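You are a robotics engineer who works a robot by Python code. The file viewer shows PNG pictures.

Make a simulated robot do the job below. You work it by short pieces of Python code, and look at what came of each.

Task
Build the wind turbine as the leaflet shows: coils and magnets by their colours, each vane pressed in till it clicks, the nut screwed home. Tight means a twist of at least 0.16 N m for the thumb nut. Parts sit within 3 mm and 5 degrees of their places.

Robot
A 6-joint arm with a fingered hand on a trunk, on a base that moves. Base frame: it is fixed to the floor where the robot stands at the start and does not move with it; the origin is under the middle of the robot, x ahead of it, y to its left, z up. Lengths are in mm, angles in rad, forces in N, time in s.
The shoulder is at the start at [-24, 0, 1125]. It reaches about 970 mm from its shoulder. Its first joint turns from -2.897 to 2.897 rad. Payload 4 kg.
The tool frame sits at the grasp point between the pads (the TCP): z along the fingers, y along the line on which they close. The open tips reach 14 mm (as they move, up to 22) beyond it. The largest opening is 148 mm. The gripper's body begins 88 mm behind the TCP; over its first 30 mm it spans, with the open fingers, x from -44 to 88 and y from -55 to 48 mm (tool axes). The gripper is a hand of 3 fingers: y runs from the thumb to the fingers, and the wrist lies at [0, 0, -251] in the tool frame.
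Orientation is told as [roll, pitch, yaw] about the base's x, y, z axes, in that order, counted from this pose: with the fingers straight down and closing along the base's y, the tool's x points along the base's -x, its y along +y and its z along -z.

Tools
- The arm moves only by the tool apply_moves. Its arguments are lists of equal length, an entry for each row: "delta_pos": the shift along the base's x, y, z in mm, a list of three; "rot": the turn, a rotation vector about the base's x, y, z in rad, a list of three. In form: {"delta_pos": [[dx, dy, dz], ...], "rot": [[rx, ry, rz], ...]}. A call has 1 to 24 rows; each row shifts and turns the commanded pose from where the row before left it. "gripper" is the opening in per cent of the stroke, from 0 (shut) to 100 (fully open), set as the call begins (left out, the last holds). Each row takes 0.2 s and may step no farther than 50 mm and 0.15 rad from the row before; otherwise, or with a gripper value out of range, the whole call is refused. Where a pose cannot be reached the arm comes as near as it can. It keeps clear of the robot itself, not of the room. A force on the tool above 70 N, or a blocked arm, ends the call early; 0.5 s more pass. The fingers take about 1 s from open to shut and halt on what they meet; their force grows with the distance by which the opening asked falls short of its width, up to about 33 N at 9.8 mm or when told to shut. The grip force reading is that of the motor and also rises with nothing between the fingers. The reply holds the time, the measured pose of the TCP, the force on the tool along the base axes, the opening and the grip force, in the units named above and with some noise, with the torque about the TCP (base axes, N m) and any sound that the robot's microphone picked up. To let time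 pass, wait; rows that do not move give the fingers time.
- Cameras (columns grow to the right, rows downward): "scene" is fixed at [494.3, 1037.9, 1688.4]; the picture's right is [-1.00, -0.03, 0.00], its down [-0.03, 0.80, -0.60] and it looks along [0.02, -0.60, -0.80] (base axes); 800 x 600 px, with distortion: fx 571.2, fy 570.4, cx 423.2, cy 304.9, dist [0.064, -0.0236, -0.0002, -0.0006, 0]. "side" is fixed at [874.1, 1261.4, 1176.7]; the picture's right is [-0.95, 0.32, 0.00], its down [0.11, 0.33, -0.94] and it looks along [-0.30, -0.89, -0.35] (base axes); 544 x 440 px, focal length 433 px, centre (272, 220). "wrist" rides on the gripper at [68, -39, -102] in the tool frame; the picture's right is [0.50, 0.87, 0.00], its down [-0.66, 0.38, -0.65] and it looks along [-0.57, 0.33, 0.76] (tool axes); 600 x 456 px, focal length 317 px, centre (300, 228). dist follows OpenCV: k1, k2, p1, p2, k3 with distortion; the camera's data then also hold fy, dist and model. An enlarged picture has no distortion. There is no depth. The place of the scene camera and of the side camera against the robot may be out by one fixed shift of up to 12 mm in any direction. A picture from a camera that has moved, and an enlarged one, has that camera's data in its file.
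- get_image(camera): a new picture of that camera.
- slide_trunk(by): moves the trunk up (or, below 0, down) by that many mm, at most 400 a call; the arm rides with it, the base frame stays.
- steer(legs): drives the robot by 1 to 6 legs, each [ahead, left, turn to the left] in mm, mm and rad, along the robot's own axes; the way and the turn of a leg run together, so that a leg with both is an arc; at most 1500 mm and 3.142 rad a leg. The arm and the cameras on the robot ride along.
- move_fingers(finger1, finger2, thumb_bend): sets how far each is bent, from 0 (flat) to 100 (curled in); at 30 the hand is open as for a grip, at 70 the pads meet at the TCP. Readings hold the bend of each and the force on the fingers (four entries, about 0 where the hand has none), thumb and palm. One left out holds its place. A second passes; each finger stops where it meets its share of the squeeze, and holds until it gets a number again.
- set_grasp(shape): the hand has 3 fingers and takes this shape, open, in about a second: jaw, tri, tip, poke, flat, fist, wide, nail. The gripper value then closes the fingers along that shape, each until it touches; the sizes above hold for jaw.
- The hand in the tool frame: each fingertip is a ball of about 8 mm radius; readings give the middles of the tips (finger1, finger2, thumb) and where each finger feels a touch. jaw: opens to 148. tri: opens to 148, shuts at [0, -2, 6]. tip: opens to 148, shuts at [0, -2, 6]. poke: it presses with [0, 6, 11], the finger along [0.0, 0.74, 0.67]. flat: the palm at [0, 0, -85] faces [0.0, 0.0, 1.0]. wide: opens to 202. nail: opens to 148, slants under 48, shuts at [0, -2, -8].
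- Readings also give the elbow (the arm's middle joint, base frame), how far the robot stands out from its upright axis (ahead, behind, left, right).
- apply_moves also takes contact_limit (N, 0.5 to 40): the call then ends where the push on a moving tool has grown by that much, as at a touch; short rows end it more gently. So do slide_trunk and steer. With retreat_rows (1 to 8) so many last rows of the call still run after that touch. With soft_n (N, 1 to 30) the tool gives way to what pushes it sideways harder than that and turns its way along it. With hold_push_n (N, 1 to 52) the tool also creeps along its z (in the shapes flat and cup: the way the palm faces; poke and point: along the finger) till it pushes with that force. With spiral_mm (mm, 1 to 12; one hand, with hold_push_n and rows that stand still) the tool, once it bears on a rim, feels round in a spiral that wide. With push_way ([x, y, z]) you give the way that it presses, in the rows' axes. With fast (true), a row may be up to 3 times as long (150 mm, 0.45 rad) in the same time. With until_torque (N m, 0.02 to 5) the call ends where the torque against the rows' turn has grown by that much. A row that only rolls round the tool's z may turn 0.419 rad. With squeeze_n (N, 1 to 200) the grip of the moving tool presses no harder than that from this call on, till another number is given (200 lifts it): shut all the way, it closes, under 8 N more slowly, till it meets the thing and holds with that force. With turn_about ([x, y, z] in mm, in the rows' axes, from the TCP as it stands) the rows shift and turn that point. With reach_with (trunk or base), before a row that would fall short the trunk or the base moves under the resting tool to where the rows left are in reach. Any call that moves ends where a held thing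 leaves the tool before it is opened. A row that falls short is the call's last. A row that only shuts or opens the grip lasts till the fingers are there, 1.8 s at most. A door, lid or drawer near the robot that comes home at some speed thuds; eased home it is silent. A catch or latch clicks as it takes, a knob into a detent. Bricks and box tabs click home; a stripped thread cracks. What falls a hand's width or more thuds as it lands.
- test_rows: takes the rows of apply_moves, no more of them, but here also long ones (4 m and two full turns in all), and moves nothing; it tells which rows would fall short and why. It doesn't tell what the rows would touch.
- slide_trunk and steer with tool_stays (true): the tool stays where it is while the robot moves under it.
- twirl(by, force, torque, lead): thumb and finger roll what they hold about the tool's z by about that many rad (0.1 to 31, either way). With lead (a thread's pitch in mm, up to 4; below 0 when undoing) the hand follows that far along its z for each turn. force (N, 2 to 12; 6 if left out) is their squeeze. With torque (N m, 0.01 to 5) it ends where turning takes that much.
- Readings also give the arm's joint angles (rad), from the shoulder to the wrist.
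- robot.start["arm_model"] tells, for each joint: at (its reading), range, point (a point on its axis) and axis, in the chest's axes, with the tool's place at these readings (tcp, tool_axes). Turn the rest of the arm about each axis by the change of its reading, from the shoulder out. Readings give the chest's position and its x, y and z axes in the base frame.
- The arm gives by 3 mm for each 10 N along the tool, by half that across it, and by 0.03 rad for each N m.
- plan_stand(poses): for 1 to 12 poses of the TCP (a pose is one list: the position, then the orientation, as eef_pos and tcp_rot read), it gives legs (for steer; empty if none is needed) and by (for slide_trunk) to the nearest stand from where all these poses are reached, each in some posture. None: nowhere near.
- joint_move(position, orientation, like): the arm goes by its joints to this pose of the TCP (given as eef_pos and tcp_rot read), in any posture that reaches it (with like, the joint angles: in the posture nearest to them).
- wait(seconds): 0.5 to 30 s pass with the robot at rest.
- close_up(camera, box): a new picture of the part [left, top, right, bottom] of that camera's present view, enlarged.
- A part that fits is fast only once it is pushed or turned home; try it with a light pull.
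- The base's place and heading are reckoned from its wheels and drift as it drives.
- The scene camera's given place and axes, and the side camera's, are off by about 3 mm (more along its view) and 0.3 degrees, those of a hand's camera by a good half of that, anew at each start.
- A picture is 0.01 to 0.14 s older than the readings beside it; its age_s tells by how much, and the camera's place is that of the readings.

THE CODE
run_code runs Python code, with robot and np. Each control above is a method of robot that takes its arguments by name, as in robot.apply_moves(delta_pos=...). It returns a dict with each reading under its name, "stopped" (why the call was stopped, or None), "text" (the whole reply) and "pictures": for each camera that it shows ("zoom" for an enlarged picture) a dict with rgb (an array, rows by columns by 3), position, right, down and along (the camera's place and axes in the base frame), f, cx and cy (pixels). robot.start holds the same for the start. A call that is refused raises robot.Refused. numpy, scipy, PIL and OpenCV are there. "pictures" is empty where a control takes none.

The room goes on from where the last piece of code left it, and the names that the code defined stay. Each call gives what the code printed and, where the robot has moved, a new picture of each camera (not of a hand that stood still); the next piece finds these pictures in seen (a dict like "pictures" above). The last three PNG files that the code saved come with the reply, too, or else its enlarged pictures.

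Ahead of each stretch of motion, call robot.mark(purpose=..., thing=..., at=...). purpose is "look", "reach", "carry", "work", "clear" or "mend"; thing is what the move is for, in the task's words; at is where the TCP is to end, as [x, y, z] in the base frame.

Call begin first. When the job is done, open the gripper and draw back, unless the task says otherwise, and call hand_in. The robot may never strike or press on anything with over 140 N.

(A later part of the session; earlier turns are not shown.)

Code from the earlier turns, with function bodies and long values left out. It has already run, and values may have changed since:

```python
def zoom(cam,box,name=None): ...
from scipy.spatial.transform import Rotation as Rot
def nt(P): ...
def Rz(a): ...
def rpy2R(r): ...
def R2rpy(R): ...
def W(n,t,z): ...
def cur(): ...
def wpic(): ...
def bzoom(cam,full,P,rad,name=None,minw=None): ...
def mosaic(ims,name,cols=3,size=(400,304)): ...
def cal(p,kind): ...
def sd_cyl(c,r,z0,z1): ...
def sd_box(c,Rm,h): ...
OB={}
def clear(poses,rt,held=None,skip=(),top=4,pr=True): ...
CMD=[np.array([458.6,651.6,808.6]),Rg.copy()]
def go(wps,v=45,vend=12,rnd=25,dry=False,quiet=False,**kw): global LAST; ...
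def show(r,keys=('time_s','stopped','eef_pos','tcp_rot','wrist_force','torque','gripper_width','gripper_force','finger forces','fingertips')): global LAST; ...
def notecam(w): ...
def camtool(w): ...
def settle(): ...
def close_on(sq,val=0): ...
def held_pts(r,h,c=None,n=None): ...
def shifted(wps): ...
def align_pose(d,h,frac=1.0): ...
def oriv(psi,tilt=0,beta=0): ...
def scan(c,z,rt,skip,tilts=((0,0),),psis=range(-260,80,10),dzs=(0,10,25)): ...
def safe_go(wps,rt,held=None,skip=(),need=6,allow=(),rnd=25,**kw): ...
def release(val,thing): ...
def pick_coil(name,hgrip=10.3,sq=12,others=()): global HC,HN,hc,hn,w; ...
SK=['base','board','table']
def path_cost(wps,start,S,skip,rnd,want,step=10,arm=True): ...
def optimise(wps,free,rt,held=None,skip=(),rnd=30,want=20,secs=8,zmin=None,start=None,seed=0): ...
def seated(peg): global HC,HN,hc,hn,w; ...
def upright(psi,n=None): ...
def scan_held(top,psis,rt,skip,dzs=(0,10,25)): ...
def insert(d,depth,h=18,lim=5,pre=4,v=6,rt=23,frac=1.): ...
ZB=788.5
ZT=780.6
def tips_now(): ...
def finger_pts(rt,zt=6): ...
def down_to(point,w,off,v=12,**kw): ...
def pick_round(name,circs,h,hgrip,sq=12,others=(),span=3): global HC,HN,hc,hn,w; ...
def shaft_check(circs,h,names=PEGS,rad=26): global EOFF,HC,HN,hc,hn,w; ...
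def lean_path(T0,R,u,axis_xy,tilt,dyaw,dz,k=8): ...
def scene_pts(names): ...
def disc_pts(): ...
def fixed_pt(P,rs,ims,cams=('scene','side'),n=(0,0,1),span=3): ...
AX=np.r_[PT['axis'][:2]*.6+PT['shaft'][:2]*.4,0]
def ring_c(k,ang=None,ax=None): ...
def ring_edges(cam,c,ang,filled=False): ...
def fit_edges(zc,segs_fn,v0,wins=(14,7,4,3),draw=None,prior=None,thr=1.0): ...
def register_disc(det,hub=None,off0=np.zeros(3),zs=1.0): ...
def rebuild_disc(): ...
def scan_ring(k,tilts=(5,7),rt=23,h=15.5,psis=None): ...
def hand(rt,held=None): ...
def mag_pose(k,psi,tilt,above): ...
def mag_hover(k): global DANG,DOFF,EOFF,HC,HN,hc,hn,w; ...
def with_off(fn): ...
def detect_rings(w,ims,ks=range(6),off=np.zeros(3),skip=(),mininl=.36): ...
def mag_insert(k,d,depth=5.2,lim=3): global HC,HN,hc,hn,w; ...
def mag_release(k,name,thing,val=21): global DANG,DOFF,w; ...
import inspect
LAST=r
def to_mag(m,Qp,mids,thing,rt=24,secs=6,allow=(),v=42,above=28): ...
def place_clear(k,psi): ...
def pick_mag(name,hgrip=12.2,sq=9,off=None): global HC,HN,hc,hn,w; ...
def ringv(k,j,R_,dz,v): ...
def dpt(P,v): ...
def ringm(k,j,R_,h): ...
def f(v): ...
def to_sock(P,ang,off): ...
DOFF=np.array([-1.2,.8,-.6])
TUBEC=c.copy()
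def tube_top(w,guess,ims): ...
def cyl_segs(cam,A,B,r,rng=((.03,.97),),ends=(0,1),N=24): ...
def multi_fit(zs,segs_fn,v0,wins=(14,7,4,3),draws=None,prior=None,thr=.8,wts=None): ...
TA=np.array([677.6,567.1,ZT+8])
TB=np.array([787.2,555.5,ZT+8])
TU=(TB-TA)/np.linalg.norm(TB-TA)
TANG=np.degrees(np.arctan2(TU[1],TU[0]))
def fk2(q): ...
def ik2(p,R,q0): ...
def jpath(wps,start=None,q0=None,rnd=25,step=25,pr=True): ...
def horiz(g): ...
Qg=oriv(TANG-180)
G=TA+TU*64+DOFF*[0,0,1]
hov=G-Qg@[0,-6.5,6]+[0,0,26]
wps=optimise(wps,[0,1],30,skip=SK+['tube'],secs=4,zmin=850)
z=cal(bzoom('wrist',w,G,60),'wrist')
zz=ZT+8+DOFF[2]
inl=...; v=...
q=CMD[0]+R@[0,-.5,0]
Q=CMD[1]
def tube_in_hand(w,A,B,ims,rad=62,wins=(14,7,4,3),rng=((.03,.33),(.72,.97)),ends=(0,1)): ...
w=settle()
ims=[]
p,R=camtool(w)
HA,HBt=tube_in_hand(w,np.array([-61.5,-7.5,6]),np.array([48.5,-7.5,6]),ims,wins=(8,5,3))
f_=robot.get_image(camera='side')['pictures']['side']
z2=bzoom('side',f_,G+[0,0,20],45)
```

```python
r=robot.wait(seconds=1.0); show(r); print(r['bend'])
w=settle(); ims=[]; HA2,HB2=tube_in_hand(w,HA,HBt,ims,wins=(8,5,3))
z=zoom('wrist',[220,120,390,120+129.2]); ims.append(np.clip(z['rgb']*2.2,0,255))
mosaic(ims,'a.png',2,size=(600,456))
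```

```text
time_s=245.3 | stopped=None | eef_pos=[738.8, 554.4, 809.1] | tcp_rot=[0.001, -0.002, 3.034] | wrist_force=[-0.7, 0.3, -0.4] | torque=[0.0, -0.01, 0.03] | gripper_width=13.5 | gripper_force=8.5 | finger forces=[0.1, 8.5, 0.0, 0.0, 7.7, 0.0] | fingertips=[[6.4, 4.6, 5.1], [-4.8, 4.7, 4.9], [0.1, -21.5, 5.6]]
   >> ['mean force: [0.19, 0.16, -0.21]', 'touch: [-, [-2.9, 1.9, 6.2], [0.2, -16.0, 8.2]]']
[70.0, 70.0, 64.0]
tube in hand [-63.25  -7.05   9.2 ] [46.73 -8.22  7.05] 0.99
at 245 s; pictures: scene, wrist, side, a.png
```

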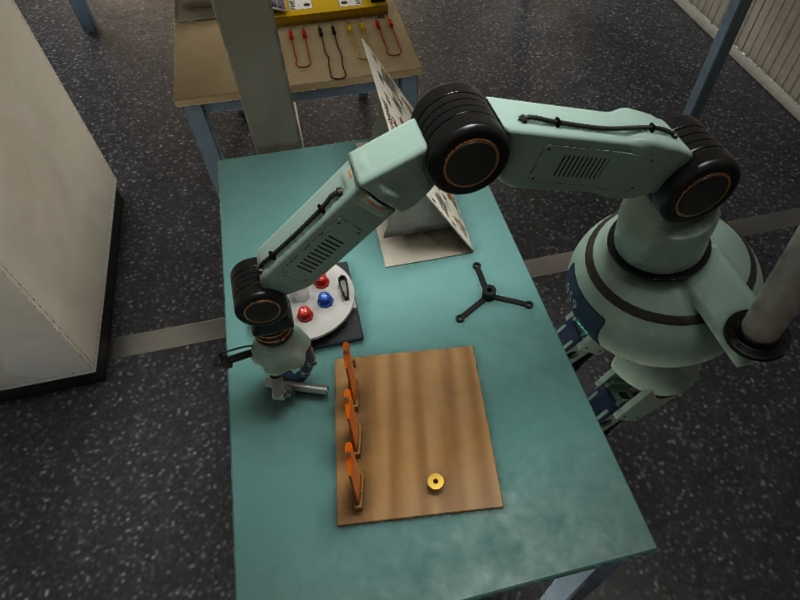

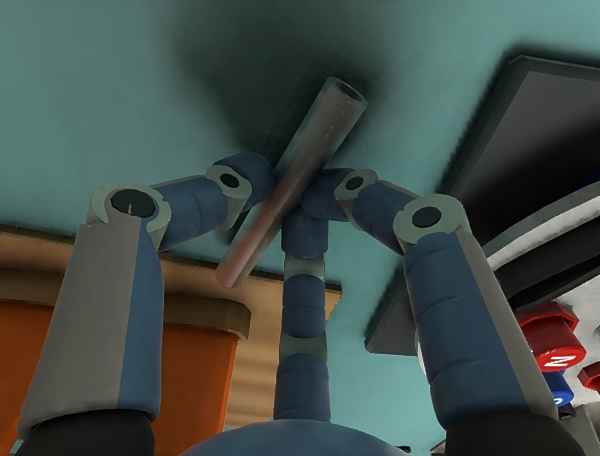

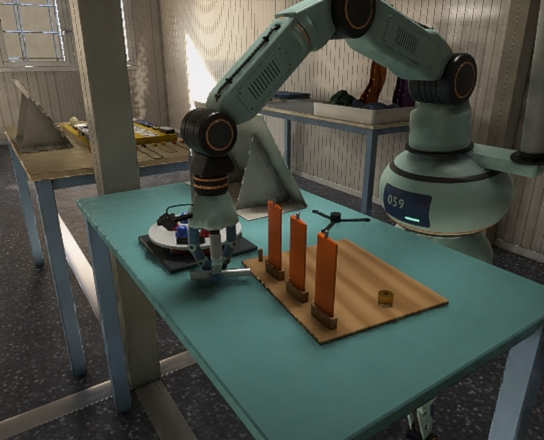

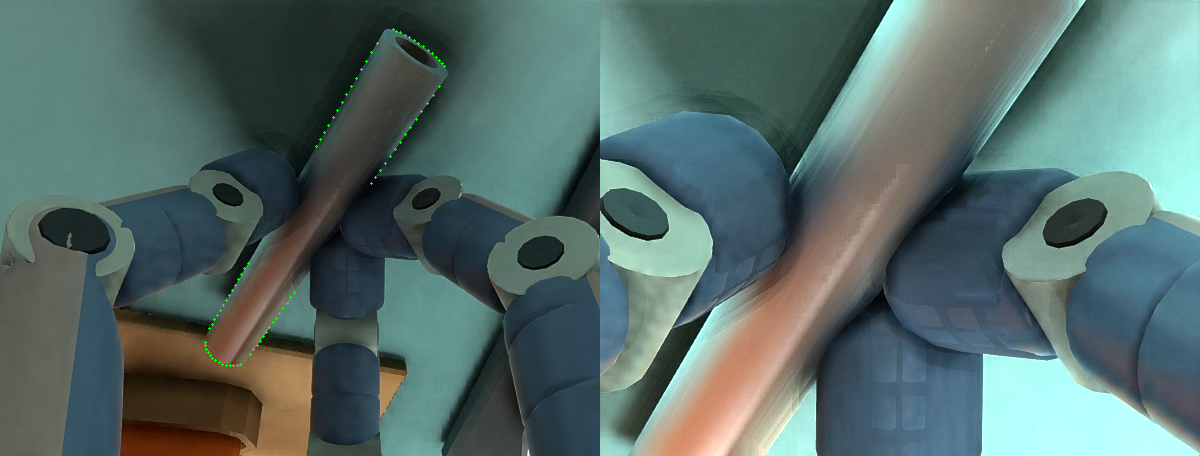

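```python
HA,HBt=HA2,HB2
def tube_pts(): return [[*(HA+(HBt-HA)*s_),8] for s_ in np.linspace(.05,.95,10)]
def tube_up(g):
    Q=horiz(g); v=Q@((HBt-HA)/110); ax=np.cross(v,[0,0,1.]); s_=np.linalg.norm(ax); return Rot.from_rotvec(ax/s_*np.arctan2(s_,v[2])).as_matrix()@Q
def jlin(q0,q1,n=30): return [fk2(q0+(q1-q0)*s_) for s_ in np.linspace(0,1,n)]
p,R=camtool(wpic()); qn=np.array(LAST['joint angles'])
for zl in (900,980):
  pl=np.r_[p[:2],zl]; ql,e=ik2(pl,R,qn)
  for g in (-6,-14):
    Qh=tube_up(g); top=AX*[1,1,0]+DOFF+[0,0,1002+22]-Qh@HA
    q1,e=ik2(top,Qh,np.array([.1,.4,0,2.2,.2,-1.1,1.6])); print(zl,g,q1.round(2),round(e,2))
    P=jlin(ql,q1); clear(P,[8,8,21],held=tube_pts(),skip=['tube'],top=4)
    print([nt(pp+RR@HA).round().astype(int).tolist() for pp,RR in P[::4]])
    jpath([(top-[0,0,170],Qh)],start=(top,Qh),q0=q1); clear([(top-[0,0,dz],Qh) for dz in (0,80,169)],26,skip=['tube','shaft'],top=8)
```

```text
900 -6 [ 0.16  0.45  0.    2.3   0.24 -1.3   1.54] 0.0
clear [('shaft', (3.8, 'f2', [860, 191, 1035])), ('v1', (37.2, 'held', [859, 338, 900])), ('sock0', (59.1, 'held', [916, 266, 933])), ('disc', (63.6, 'held', [916, 273, 926]))] reach 364 640
[[803, 368, 891], [832, 356, 872], [857, 339, 865], [876, 315, 871], [885, 285, 890], [882, 250, 920], [865, 214, 960], [833, 179, 1010]]
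min [ 0.15  0.45  0.    2.13  0.23 -1.61  1.54  0.  ] max [ 0.16  0.95  0.    2.3   0.24 -1.3   1.62  0.  ] maxstep [0.   0.07 0.   0.04 0.   0.06 0.01] end [ 0.15  0.95  0.    2.13  0.24 -1.61  1.62  0.  ]
clear [('mN1', (17.4, 'f2', [813, 167, 918])), ('sock1', (21.9, 'f2', [813, 167, 918])), ('mS3', (27.6, 'f2', [813, 167, 918])), ('hub', (27.6, 'f2', [813, 167, 918])), ('ring2', (29.0, 'f2', [813, 167, 918])), ('disc', (33.6, 'f2', [813, 167, 918])), ('ring1', (35.6, 'f2', [813, 167, 918])), ('mS2', (43.9, 'f2', [813, 167, 918]))] reach 364 415
900 -14 [ 0.06  0.46  0.    2.27  0.48 -1.3   1.46] 0.0
clear [('shaft', (9.1, 'held', [827, 176, 1073])), ('v1', (37.2, 'held', [859, 338, 900])), ('v2', (78.6, 'held', [859, 338, 900])), ('table', (81.3, 'held', [904, 337, 896]))] reach 375 640
[[803, 368, 891], [833, 371, 873], [861, 364, 868], [883, 346, 875], [894, 316, 893], [892, 275, 922], [872, 229, 961], [835, 182, 1010]]
min [ 0.06  0.46  0.    2.1   0.46 -1.58  1.46  0.  ] max [ 0.06  0.95  0.    2.27  0.48 -1.3   1.6   0.  ] maxstep [0.   0.07 0.   0.03 0.01 0.05 0.03] end [ 0.06  0.95  0.    2.1   0.46 -1.58  1.6   0.  ]
clear [('mN1', (20.8, 'f2', [812, 168, 918])), ('sock1', (21.6, 'f2', [812, 168, 918])), ('mS3', (23.0, 'f2', [812, 168, 918])), ('hub', (27.7, 'f2', [812, 168, 918])), ('ring2', (30.9, 'f2', [812, 168, 918])), ('ring1', (32.3, 'f2', [812, 168, 918])), ('disc', (33.6, 'f2', [812, 168, 918])), ('mS2', (46.0, 'f2', [812, 168, 918]))] reach 375 425
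980 -6 [ 0.16  0.45  0.    2.3   0.24 -1.3   1.54] 0.0
clear [('shaft', (8.0, 'f2', [863, 191, 1041])), ('v1', (49.1, 'held', [859, 338, 980])), ('sock0', (86.5, 'held', [921, 261, 969])), ('leaf', (86.8, 'palm', [813, 167, 1087]))] reach 364 648
[[803, 368, 971], [835, 357, 938], [862, 341, 918], [882, 318, 911], [891, 287, 918], [887, 252, 937], [869, 214, 969], [834, 179, 1011]]
min [ 0.15  0.45  0.    2.13  0.23 -1.61  1.54  0.  ] max [ 0.16  0.95  0.    2.3   0.24 -1.3   1.62  0.  ] maxstep [0.   0.07 0.   0.04 0.   0.06 0.01] end [ 0.15  0.95  0.    2.13  0.24 -1.61  1.62  0.  ]
clear [('mN1', (17.4, 'f2', [813, 167, 918])), ('sock1', (21.9, 'f2', [813, 167, 918])), ('mS3', (27.6, 'f2', [813, 167, 918])), ('hub', (27.6, 'f2', [813, 167, 918])), ('ring2', (29.0, 'f2', [813, 167, 918])), ('disc', (33.6, 'f2', [813, 167, 918])), ('ring1', (35.6, 'f2', [813, 167, 918])), ('mS2', (43.9, 'f2', [813, 167, 918]))] reach 364 415
980 -14 [ 0.06  0.46  0.    2.27  0.48 -1.3   1.46] 0.0
clear [('shaft', (10.8, 'held', [827, 176, 1075])), ('v1', (49.1, 'held', [859, 338, 980])), ('v2', (87.2, 'held', [867, 340, 973])), ('leaf', (103.6, 'palm', [812, 168, 1087]))] reach 375 648
[[803, 368, 971], [836, 372, 939], [866, 368, 921], [889, 351, 916], [900, 321, 922], [897, 279, 940], [876, 231, 970], [836, 182, 1011]]
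min [ 0.06  0.46  0.    2.1   0.46 -1.58  1.46  0.  ] max [ 0.06  0.95  0.    2.27  0.48 -1.3   1.6   0.  ] maxstep [0.   0.07 0.   0.03 0.01 0.05 0.03] end [ 0.06  0.95  0.    2.1   0.46 -1.58  1.6   0.  ]
clear [('mN1', (20.8, 'f2', [812, 168, 918])), ('sock1', (21.6, 'f2', [812, 168, 918])), ('mS3', (23.0, 'f2', [812, 168, 918])), ('hub', (27.7, 'f2', [812, 168, 918])), ('ring2', (30.9, 'f2', [812, 168, 918])), ('ring1', (32.3, 'f2', [812, 168, 918])), ('disc', (33.6, 'f2', [812, 168, 918])), ('mS2', (46.0, 'f2', [812, 168, 918]))] reach 375 425
at 245 s; pictures: none, as the robot has not moved
```

```python
pl=np.r_[p[:2],930]; ql,e=ik2(pl,R,qn); GAM=-13
Qh=tube_up(GAM); top=AX*[1,1,0]+DOFF+[0,0,1002+65]-Qh@HA
q1,e=ik2(top,Qh,np.array([.1,.4,0,2.2,.2,-1.1,1.6])); print(q1.round(2),e)
b=clear(jlin(ql,q1,50),[8,8,21],held=tube_pts(),skip=['tube'],top=4); assert b[0][1][0]>25
robot.mark(purpose='carry',thing='spacer tube',at=(top-[0,0,212]).tolist())
r=go([(np.r_[CMD[0][:2],930],CMD[1])],v=30,vend=14,rnd=0); assert not r['stopped'] and r['finger forces'][4]>5
r=robot.joint_move(position=top.tolist(),orientation=list(map(float,R2rpy(Qh))),like=q1.tolist()); show(r); LAST=r; print(r['joint angles']); CMD[:]=cur()
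print(cur()[0]-top,Rot.from_matrix(cur()[1]@Qh.T).as_rotvec()*57.3)
```

```text
[ 0.08  0.34  0.    2.28  0.47 -1.2   1.42] 0.000596118586094778
clear [('v1', (37.2, 'held', [859, 338, 930])), ('shaft', (44.0, 'held', [846, 188, 1100])), ('v2', (78.6, 'held', [859, 338, 930])), ('sock0', (103.0, 'f1', [859, 338, 930]))] reach 372 641
time_s=247.0 | stopped=None | eef_pos=[737.3, 556.9, 930.3] | tcp_rot=[0.001, -0.002, 3.034] | wrist_force=[-0.2, 0.0, -0.4] | torque=[0.02, 0.01, 0.01] | gripper_width=13.5 | gripper_force=7.7 | finger forces=[0.0, 8.5, 0.0, 0.0, 7.5, 0.1] | fingertips=[[6.4, 4.6, 5.1], [-4.8, 4.7, 4.9], [0.1, -21.5, 5.6]]
   >> ['touch: [-, [-1.9, 1.7, 5.9], [0.0, -16.0, 7.5]]']
   err [-1.8  2.5  0.3] [ 0.01  0.11 -0.  ]
Traceback (most recent call last):
  File "code157", line 7, in <module>
    r=robot.joint_move(position=top.tolist(),orientation=list(map(float,R2rpy(Qh))),like=q1.tolist()); show(r); LAST=r; print(r['joint angles']); CMD[:]=cur()
Refused: it found no way there; nothing moved
at 247 s; pictures: scene, wrist, side
```

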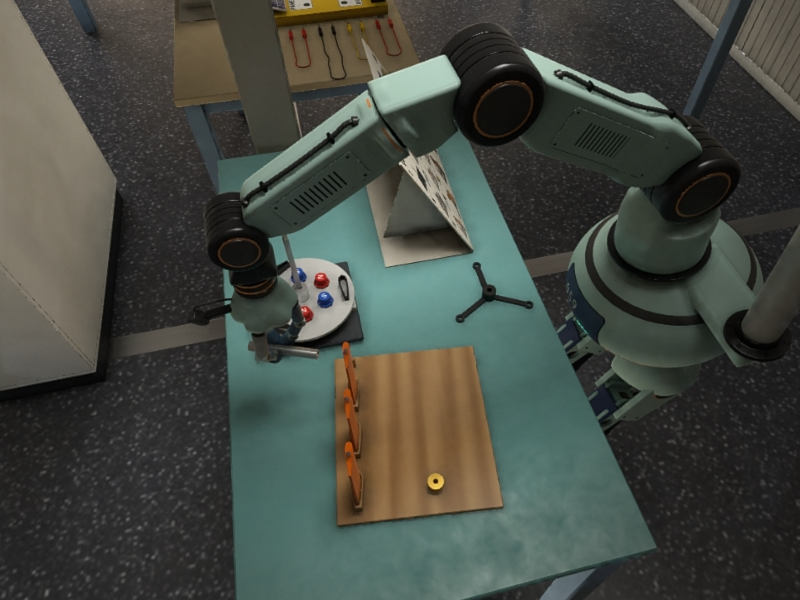

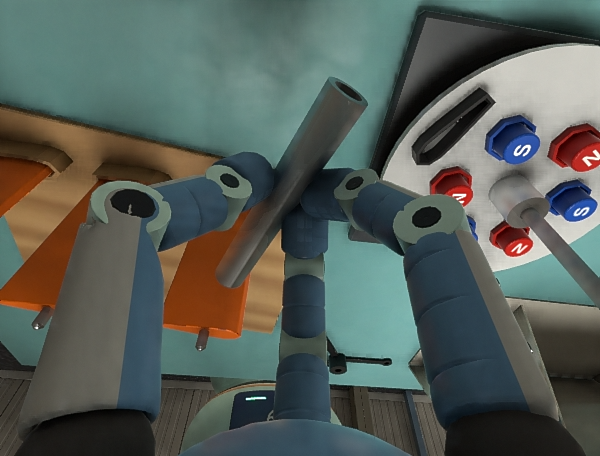

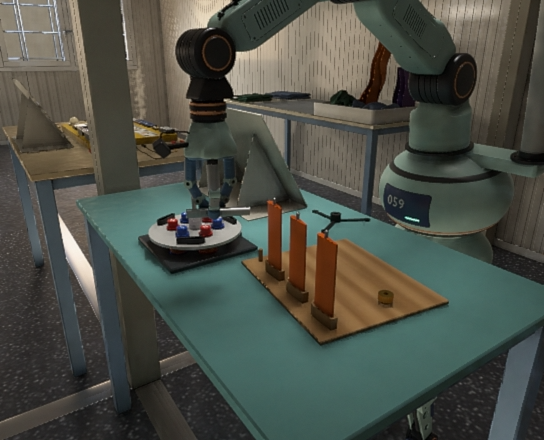

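```python
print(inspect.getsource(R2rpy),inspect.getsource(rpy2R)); print(R2rpy(Qh),np.abs(rpy2R(R2rpy(Qh))-Qh).max())
qn=np.array(LAST['joint angles']); print(qn,fk2(qn)[0],cur()[0])
P=jlin(qn,q1,25); print([pp.round().astype(int).tolist() for pp,_ in P[::3]])
def test_poses(P):
    Ps=np.array([CMD[0]]+[a for a,b in P]); Rs=Rot.from_matrix([CMD[1]]+[b for a,b in P])
    return robot.test_rows(delta_pos=np.diff(Ps,axis=0).tolist(),rot=(Rs[1:]*Rs[:-1].inv()).as_rotvec().tolist())
t=test_poses(P[1:]); print(t['text']); print(t.keys())
print(robot.plan_stand(poses=[top.tolist()+list(map(float,R2rpy(Qh)))])['text'])
```

```text
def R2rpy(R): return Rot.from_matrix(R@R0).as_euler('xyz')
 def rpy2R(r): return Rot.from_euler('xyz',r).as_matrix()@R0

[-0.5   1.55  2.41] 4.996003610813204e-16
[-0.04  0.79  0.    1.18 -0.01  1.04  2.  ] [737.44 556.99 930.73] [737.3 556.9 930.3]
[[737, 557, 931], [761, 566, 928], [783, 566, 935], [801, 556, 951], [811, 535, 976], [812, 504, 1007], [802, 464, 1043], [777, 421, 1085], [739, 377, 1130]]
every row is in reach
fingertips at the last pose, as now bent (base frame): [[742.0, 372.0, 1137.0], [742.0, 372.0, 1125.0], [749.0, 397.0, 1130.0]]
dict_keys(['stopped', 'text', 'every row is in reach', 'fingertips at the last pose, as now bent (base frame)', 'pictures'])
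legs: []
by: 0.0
at 247 s; pictures: scene, wrist, side
```

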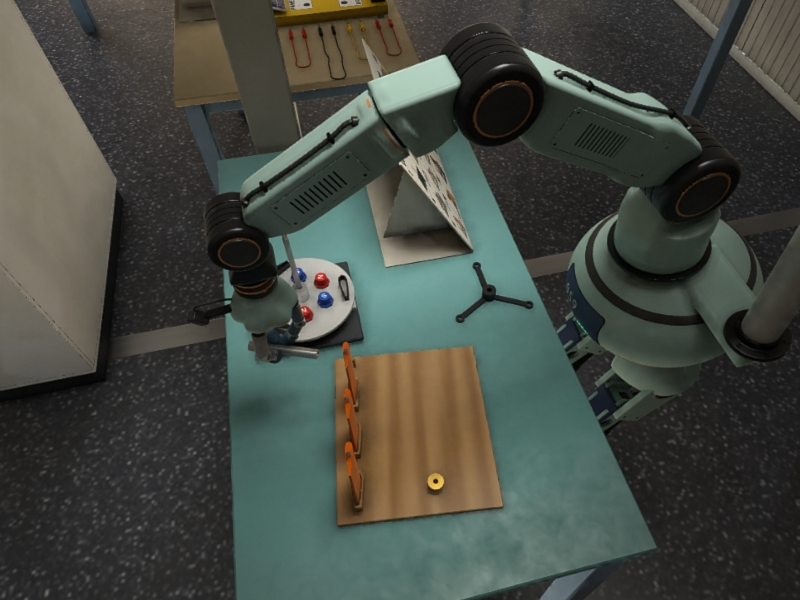

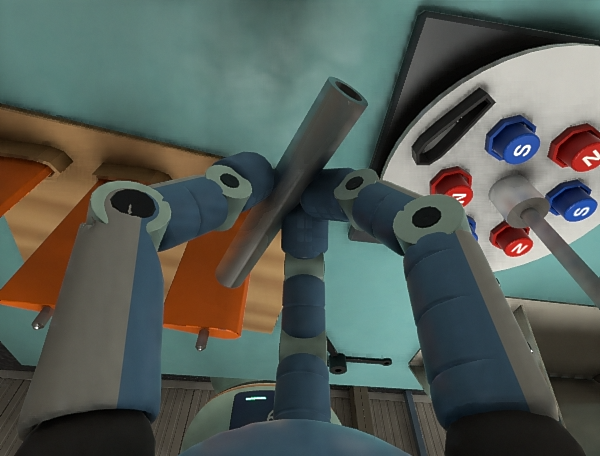

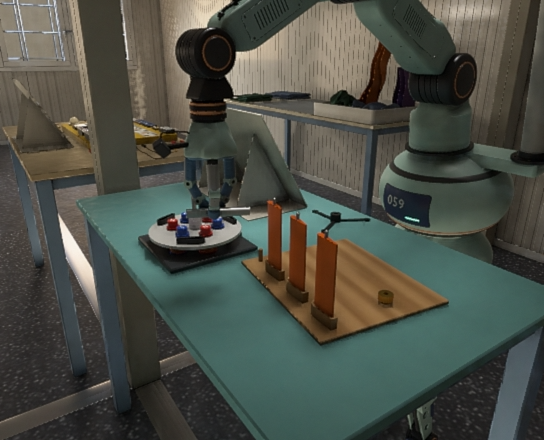

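```python
def jrows(q0,q1,n,end=None,shape=None):
    s_=np.linspace(0,1,n+1); e_=.45*s_+.55*(3*s_**2-2*s_**3); P=[fk2(q0+(q1-q0)*(x if shape is None else shape(x))) for x in e_]
    d0=CMD[0]-P[0][0]; P=[(a+d0*(1-x),b) for (a,b),x in zip(P,e_)]; return P[1:]
def run_poses(P,**kw):
    global LAST
    t=test_poses(P); assert 'every row' in t['text'],t['text']
    Ps=np.array([CMD[0]]+[a for a,b in P]); Rs=Rot.from_matrix([CMD[1]]+[b for a,b in P]); dp=np.diff(Ps,axis=0); dr=(Rs[1:]*Rs[:-1].inv()).as_rotvec()
    print('max step',np.linalg.norm(dp,axis=1).max().round(1),np.linalg.norm(dr,axis=1).max().round(3))
    r=robot.apply_moves(delta_pos=dp.tolist(),rot=dr.tolist(),**kw); LAST=r; show(r); print(r['joint angles'])
    CMD[:]=cur() if r['stopped'] else [Ps[-1].copy(),Rs[-1].as_matrix()]
    print('   err',cur()[0]-CMD[0],Rot.from_matrix(cur()[1]@CMD[1].T).as_rotvec()*57.3); return r
P=jrows(qn,q1,20); b=clear(P,[8,8,21],held=tube_pts(),skip=['tube'],top=4); assert b[0][1][0]>25
r=run_poses(P)
w=settle(); notecam(w); ims=[]; HA,HBt=tube_in_hand(w,HA,HBt,ims,wins=(14,8,5,3))
tip=AX*[1,1,0]+[0,0,1002]
for cam in ('side','scene'):
    f_=robot.get_image(camera=cam)['pictures'][cam]; z2=bzoom(cam,f_,tip+[0,0,80],105); ims.append(np.clip(z2['rgb']*1.5,0,255))
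mosaic(ims,'a.png',3)
```

```text
clear [('v1', (43.2, 'held', [865, 340, 928])), ('shaft', (44.9, 'held', [837, 183, 1108])), ('v2', (80.0, 'held', [865, 340, 928])), ('sock0', (104.2, 'f1', [865, 340, 928]))] reach 372 637
max step 27.4 0.106
time_s=251.3 | stopped=None | eef_pos=[736.8, 379.4, 1130.2] | tcp_rot=[-0.541, 1.545, 2.376] | wrist_force=[0.4, 0.5, 0.0] | torque=[0.0, 0.0, 0.01] | gripper_width=13.4 | gripper_force=8.0 | finger forces=[0.0, 0.1, 0.0, 0.0, 7.5, 0.0] | fingertips=[[6.4, 4.6, 5.1], [-4.8, 4.7, 4.9], [0.1, -21.5, 5.6]]
   >> ['touch: [-, -, [-0.1, -15.4, 7.3]]']
[0.07, 0.344, 0.0, 2.283, 0.471, -1.201, 1.422]
   err [-1.83  2.31  0.5 ] [0.18 0.11 0.13]
tube in hand [-64.34  -7.22   9.86] [45.65 -7.62  8.68] 0.96
at 251 s; pictures: scene, wrist, side, a.png
```

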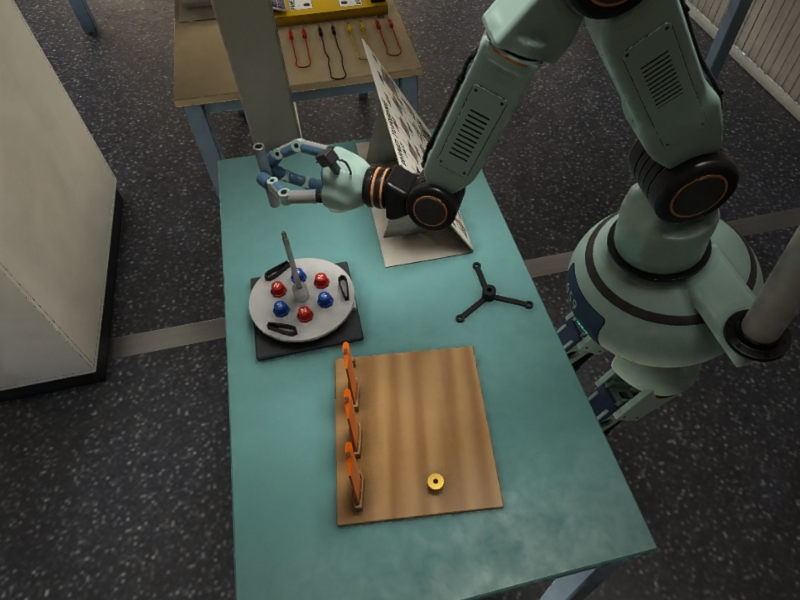

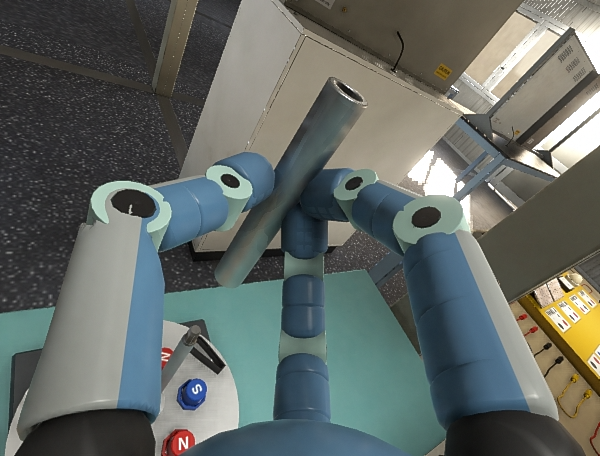

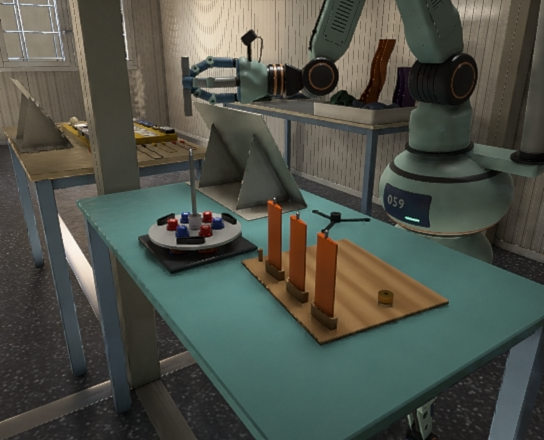

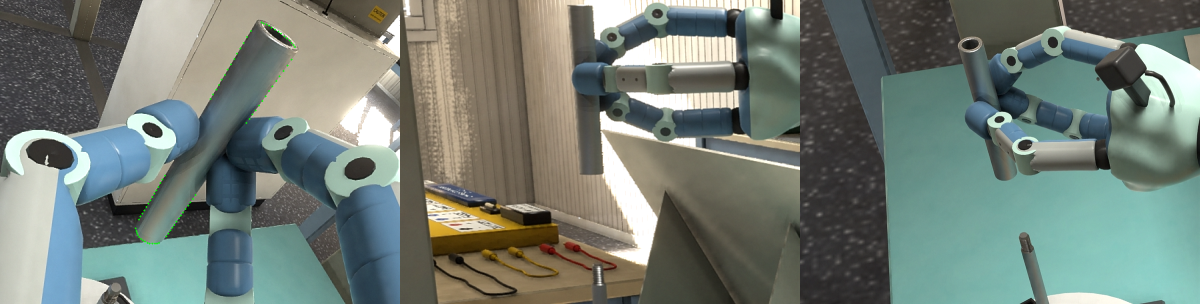

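```python
def shaft_segs(cam,c,z0=930,z1=984):
    A=np.r_[c[:2],z0+c[2]]; B=np.r_[c[:2],z1+c[2]]; return cyl_segs(cam,A,B,5,ends=(),N=20)
def tube_vs_shaft(ims,rng=((.02,.42),(.75,.98)),ends=(0,1),sh=(930,984),use_wrist=True):
    w=wpic(); p,R=camtool(w); A0=p+R@HA-DOFF; B0=p+R@HBt-DOFF; zs=[]; zsh=[]
    for cam in ('scene','side'):
        f_=robot.get_image(camera=cam)['pictures'][cam]; zs.append(cal(bzoom(cam,f_,(A0+B0)/2,62),cam)); zsh.append(cal(bzoom(cam,f_,AX*[1,1,0]+[0,0,975],45),cam))
    def AB(x):
        a=A0+x[:3]; b=B0+[x[3],x[4],x[2]]; return a,a+(b-a)/np.linalg.norm(b-a)*110
    v,inl=multi_fit(zs,lambda x,i:cyl_segs(zs[i]['position'],*AB(x),8,rng=rng,ends=ends,N=14),np.zeros(5),wins=(16,8,4,3),draws=ims,prior=[.05]*5); a,b=AB(v)
    s_,inl2=multi_fit(zsh,lambda x,i:shaft_segs(zsh[i]['position'],np.r_[x,0],*sh),AX[:2],wins=(8,4,3),draws=ims)
    print('tube',a,'tilt',(b-a)[:2]/110*57.3,inl,'| by wrist',A0,(B0-A0)[:2]/110*57.3,'| shaft',s_,inl2); return a,b,s_
ims=[]; a,b,sh=tube_vs_shaft(ims); mosaic(ims,'a.png',2,size=(600,456))
```

```text
tube [ 748.79  383.91 1066.02] tilt [-0.25  0.36] 0.78 | by wrist [ 747.57  382.64 1065.6 ] [ 0.53 -0.67] | shaft [749.03 383.27] 1.0
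at 251 s; pictures: a.png
```

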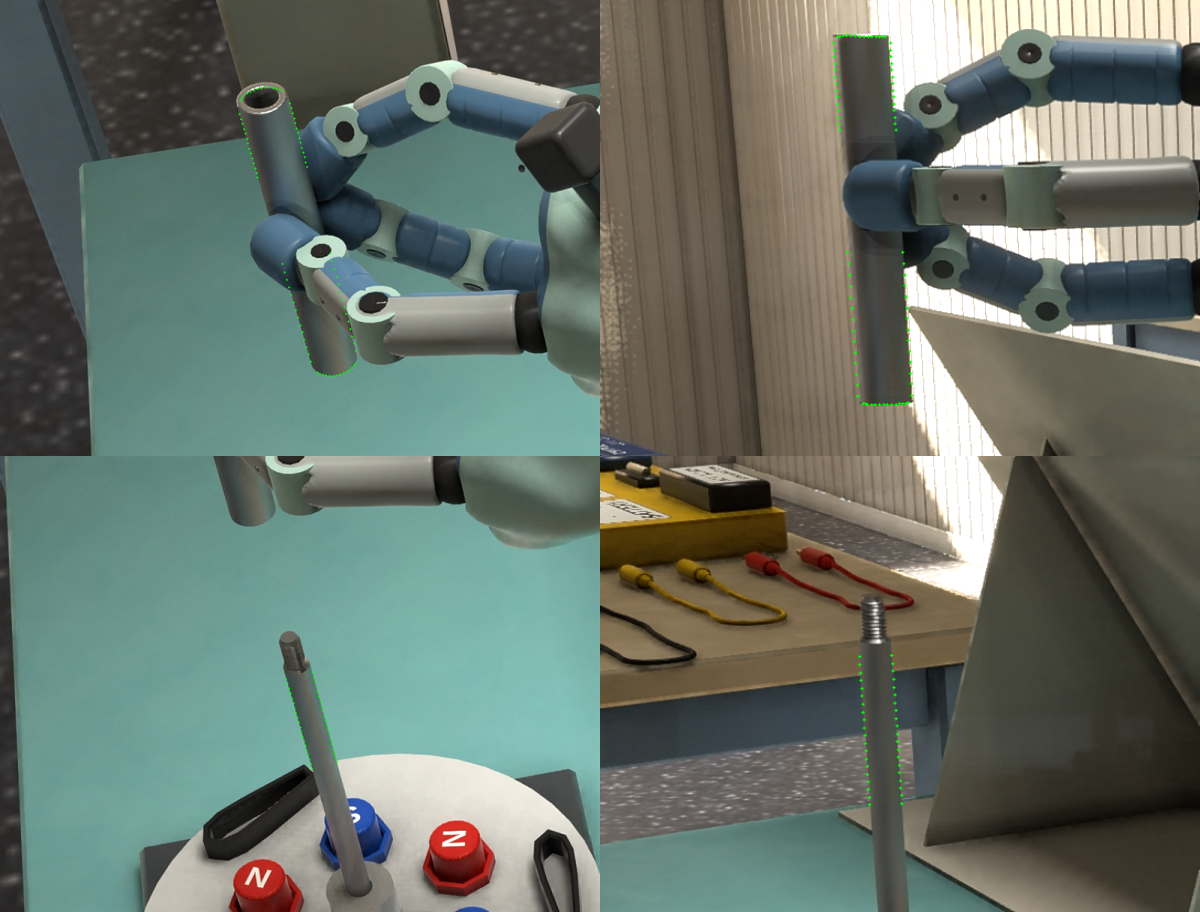

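```python
r=go([(CMD[0]+[.3,0,-(1066-1008)],CMD[1])],v=22,vend=4,rnd=0)
w=settle(); notecam(w); ims=[]; HA,HBt=tube_in_hand(w,HA,HBt,ims,wins=(8,5,3)); p,R=camtool(w)
z=bzoom('wrist',w,p+R@HA-[0,0,14],26); ims.append(np.clip(z['rgb']*1.4,0,255)); ZW=cal(z,'wrist')
a,b,sh=tube_vs_shaft(ims); mosaic(ims,'a.png',3)
```

```text
time_s=252.6 | stopped=None | eef_pos=[739.2, 377.4, 1071.7] | tcp_rot=[-0.569, 1.545, 2.343] | wrist_force=[-0.9, 0.0, -0.4] | torque=[0.02, 0.02, -0.02] | gripper_width=13.4 | gripper_force=7.6 | finger forces=[0.0, 0.0, 0.0, 0.0, 7.5, 0.0] | fingertips=[[6.4, 4.6, 5.1], [-4.8, 4.7, 4.9], [0.1, -21.5, 5.6]]
   >> ['touch: [-, -, [-0.5, -15.3, 8.5]]']
   err [ 0.27  0.31 -0.  ] [ 0.21  0.08 -0.16]
tube in hand [-64.39  -7.25   9.91] [45.6  -7.63  8.78] 0.94
tube [ 751.08  383.44 1009.19] tilt [-0.3   0.36] 0.71 | by wrist [ 751.96  382.99 1009.66] [ 0.5  -0.72] | shaft [749.02 383.28] 1.0
at 253 s; pictures: scene, wrist, side, a.png
```

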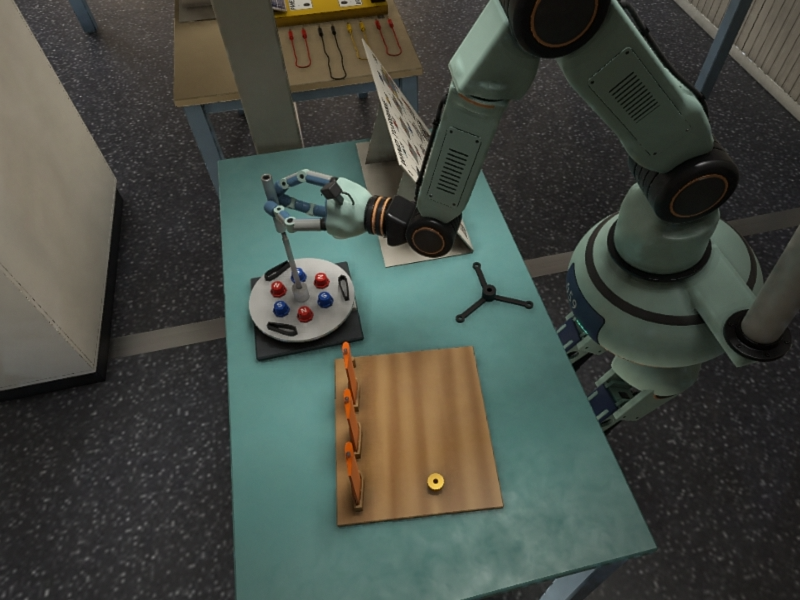

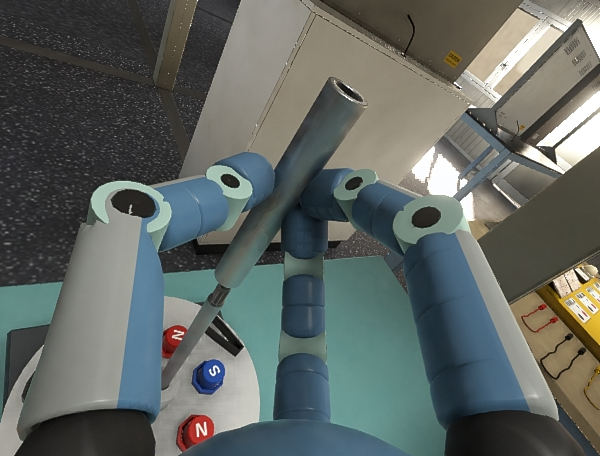

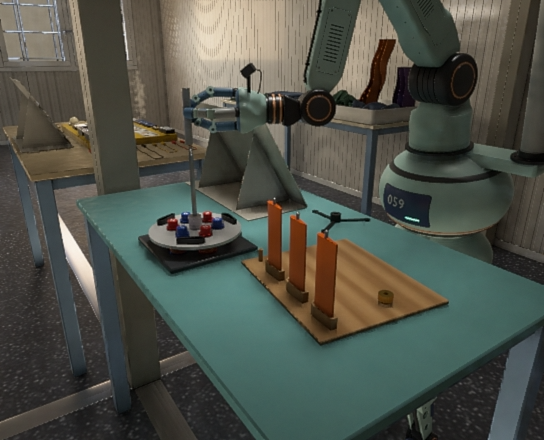

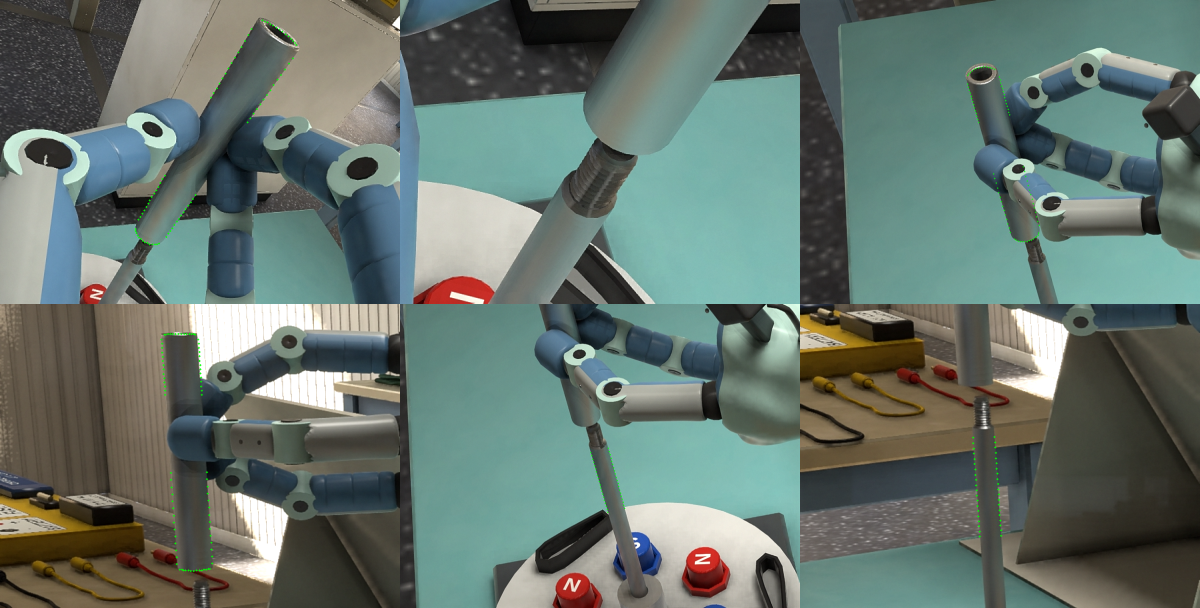

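```python
def tube_offset(w,a,sh,ims,zr=(955,984)):
    p,R=camtool(w); A=p+R@HA; z=cal(bzoom('wrist',w,A-[0,0,22],30),'wrist'); e=(A-z['position'])*[1,1,0]; e/=np.linalg.norm(e); lat=np.array([-e[1],e[0],0])
    v,inl=multi_fit([z],lambda x,i:shaft_segs(z['position'],A*[1,1,0]+lat*x[0]+e*x[1],*zr),[0,-1],wins=(20,10,5,3),draws=ims,prior=[.01,3])
    l2=np.array([.96,-.27]); off=np.linalg.solve([lat[:2],l2],[v[0],(sh-a[:2])@l2]); print('wrist lateral',v,inl,'shaft - tube',off); return np.r_[off,0]
ims=[]; off=tube_offset(w,a,sh,ims); mosaic(ims,'a.png',1)
assert np.abs(off).max()<3.5
q=CMD[0]+off; Q=CMD[1]
r=go([(q-[0,0,3],Q),(q-[0,0,19],Q)],v=4,vend=3,rnd=0,contact_limit=2)
w=settle(); ims=[]; HA,HBt=tube_in_hand(w,HA,HBt,ims,wins=(8,5,3)); a,b,sh=tube_vs_shaft(ims,sh=(930,975)); off=tube_offset(w,a,sh,ims,zr=(950,980)); mosaic(ims,'a.png',3)
```

```text
wrist lateral [-1.4 -1.1] 0.95 shaft - tube [-2.14 -0.44]
time_s=253.9 | stopped=None | eef_pos=[737.9, 377.2, 1052.3] | tcp_rot=[-0.558, 1.544, 2.357] | wrist_force=[0.2, 0.5, -1.2] | torque=[0.0, 0.03, -0.01] | gripper_width=13.4 | gripper_force=8.1 | finger forces=[0.0, 0.0, 0.0, 0.0, 7.5, 0.1] | fingertips=[[6.4, 4.6, 5.1], [-4.8, 4.7, 4.9], [0.1, -21.5, 5.6]]
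   >> ['touch: [-, -, [0.7, -15.2, 7.9]]']
   err [ 1.11  0.54 -0.4 ] [0.24 0.13 0.02]
tube in hand [-64.35  -7.28   9.88] [45.64 -7.65  8.68] 0.9
tube [749.62 382.72 989.89] tilt [-0.23  0.31] 0.71 | by wrist [750.11 382.46 989.92] [ 0.47 -0.72] | shaft [749.01 383.33] 1.0
wrist lateral [-0.13 -0.38] 0.93 shaft - tube [-0.72  0.24]
at 254 s; pictures: scene, wrist, side, a.png
```

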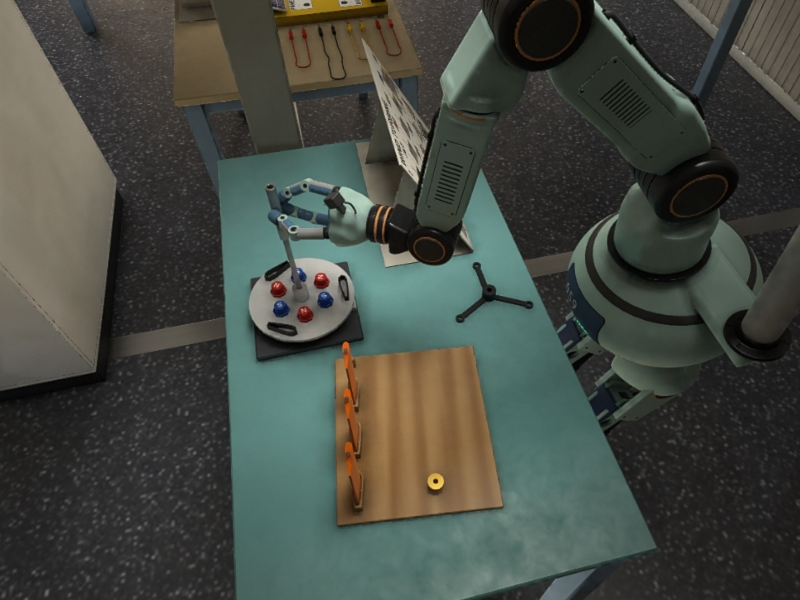

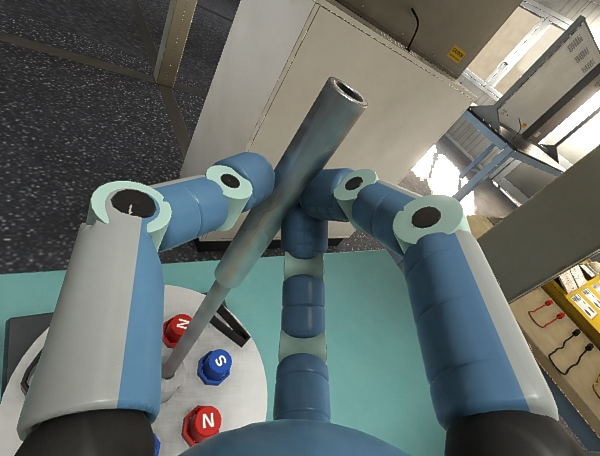

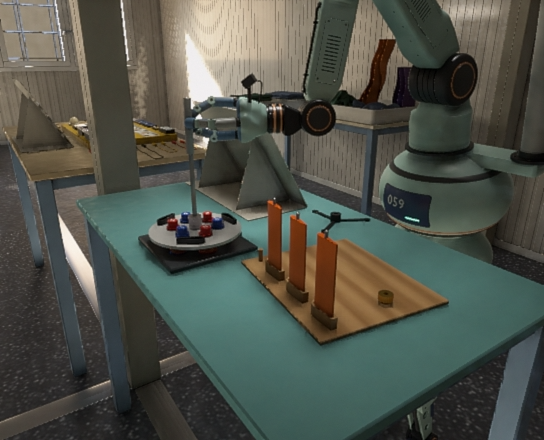

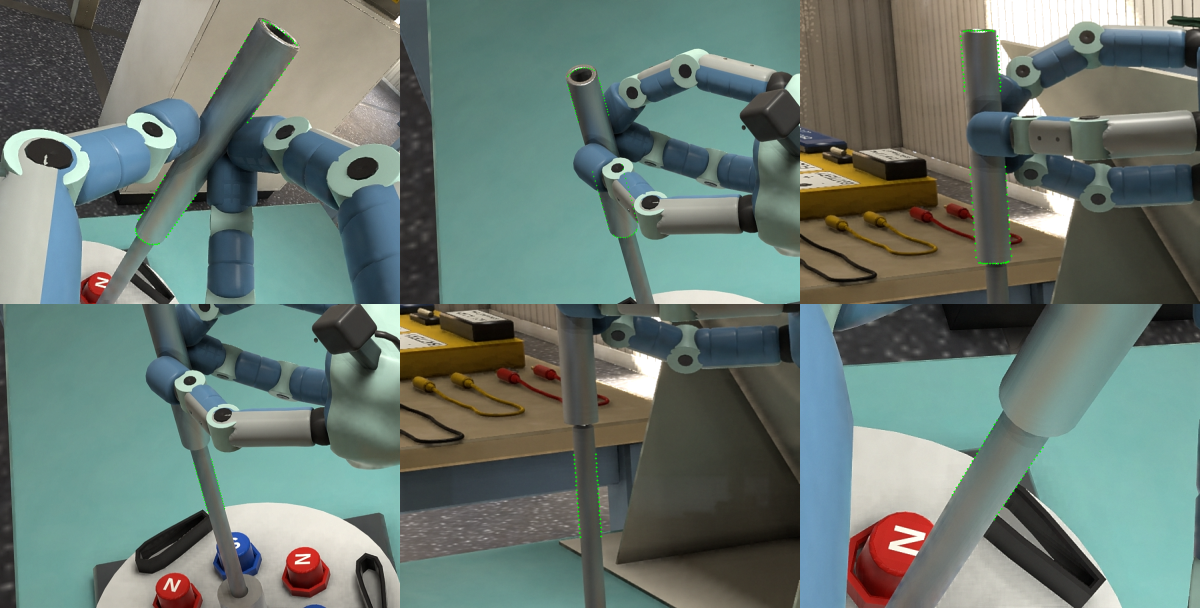

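```python
q=CMD[0]+off; Q=CMD[1]
r=go([(q-[0,0,.3],Q),(q-[0,0,12],Q)],v=3,vend=3,rnd=0,contact_limit=2)
if not r['stopped']:
    r=go([(q-[0,0,122],Q)],v=16,vend=5,rnd=0)
w=settle(); ims=[]; HA,HBt=tube_in_hand(w,HA,HBt,ims,wins=(8,5,3))
p,R=camtool(w); print(p+R@HA)
f_=robot.get_image(camera='side')['pictures']['side']; z2=bzoom('side',f_,AX*[1,1,0]+[0,0,915],100); ims.append(np.clip(z2['rgb']*1.5,0,255)); mosaic(ims,'a.png',2,size=(600,456))
```

```text
time_s=255.4 | stopped=None | eef_pos=[736.1, 377.3, 1040.8] | tcp_rot=[-0.54, 1.546, 2.376] | wrist_force=[0.6, -0.2, -0.1] | torque=[-0.02, 0.03, 0.01] | gripper_width=13.4 | gripper_force=7.8 | finger forces=[0.0, 0.1, 0.0, 0.0, 7.4, 0.0] | fingertips=[[6.1, 5.1, 4.9], [-4.8, 4.7, 4.9], [0.1, -21.5, 5.6]]
   >> ['touch: [-, -, [0.4, -14.5, 8.7]]']
   err [0.03 0.41 0.1 ] [0.14 0.07 0.07]
time_s=257.3 | stopped=None | eef_pos=[736.1, 377.9, 932.0] | tcp_rot=[-0.58, 1.546, 2.335] | wrist_force=[0.3, 0.1, 0.1] | torque=[0.01, -0.03, 0.0] | gripper_width=13.0 | gripper_force=8.2 | finger forces=[0.0, 0.0, 0.1, 0.0, 7.7, 0.1] | fingertips=[[7.7, 4.5, 4.8], [-4.8, 4.7, 4.9], [-0.3, -20.2, 6.5]]
   >> ['touch: [-, -, [0.4, -15.7, 7.7]]']
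   err [0.03 1.01 1.3 ] [0.18 0.03 0.02]
tube in hand [-66.03  -6.65  11.48] [43.93 -7.92  8.64] 0.89
[749.37 382.2  865.22]
at 257 s; pictures: scene, wrist, side, a.png
```

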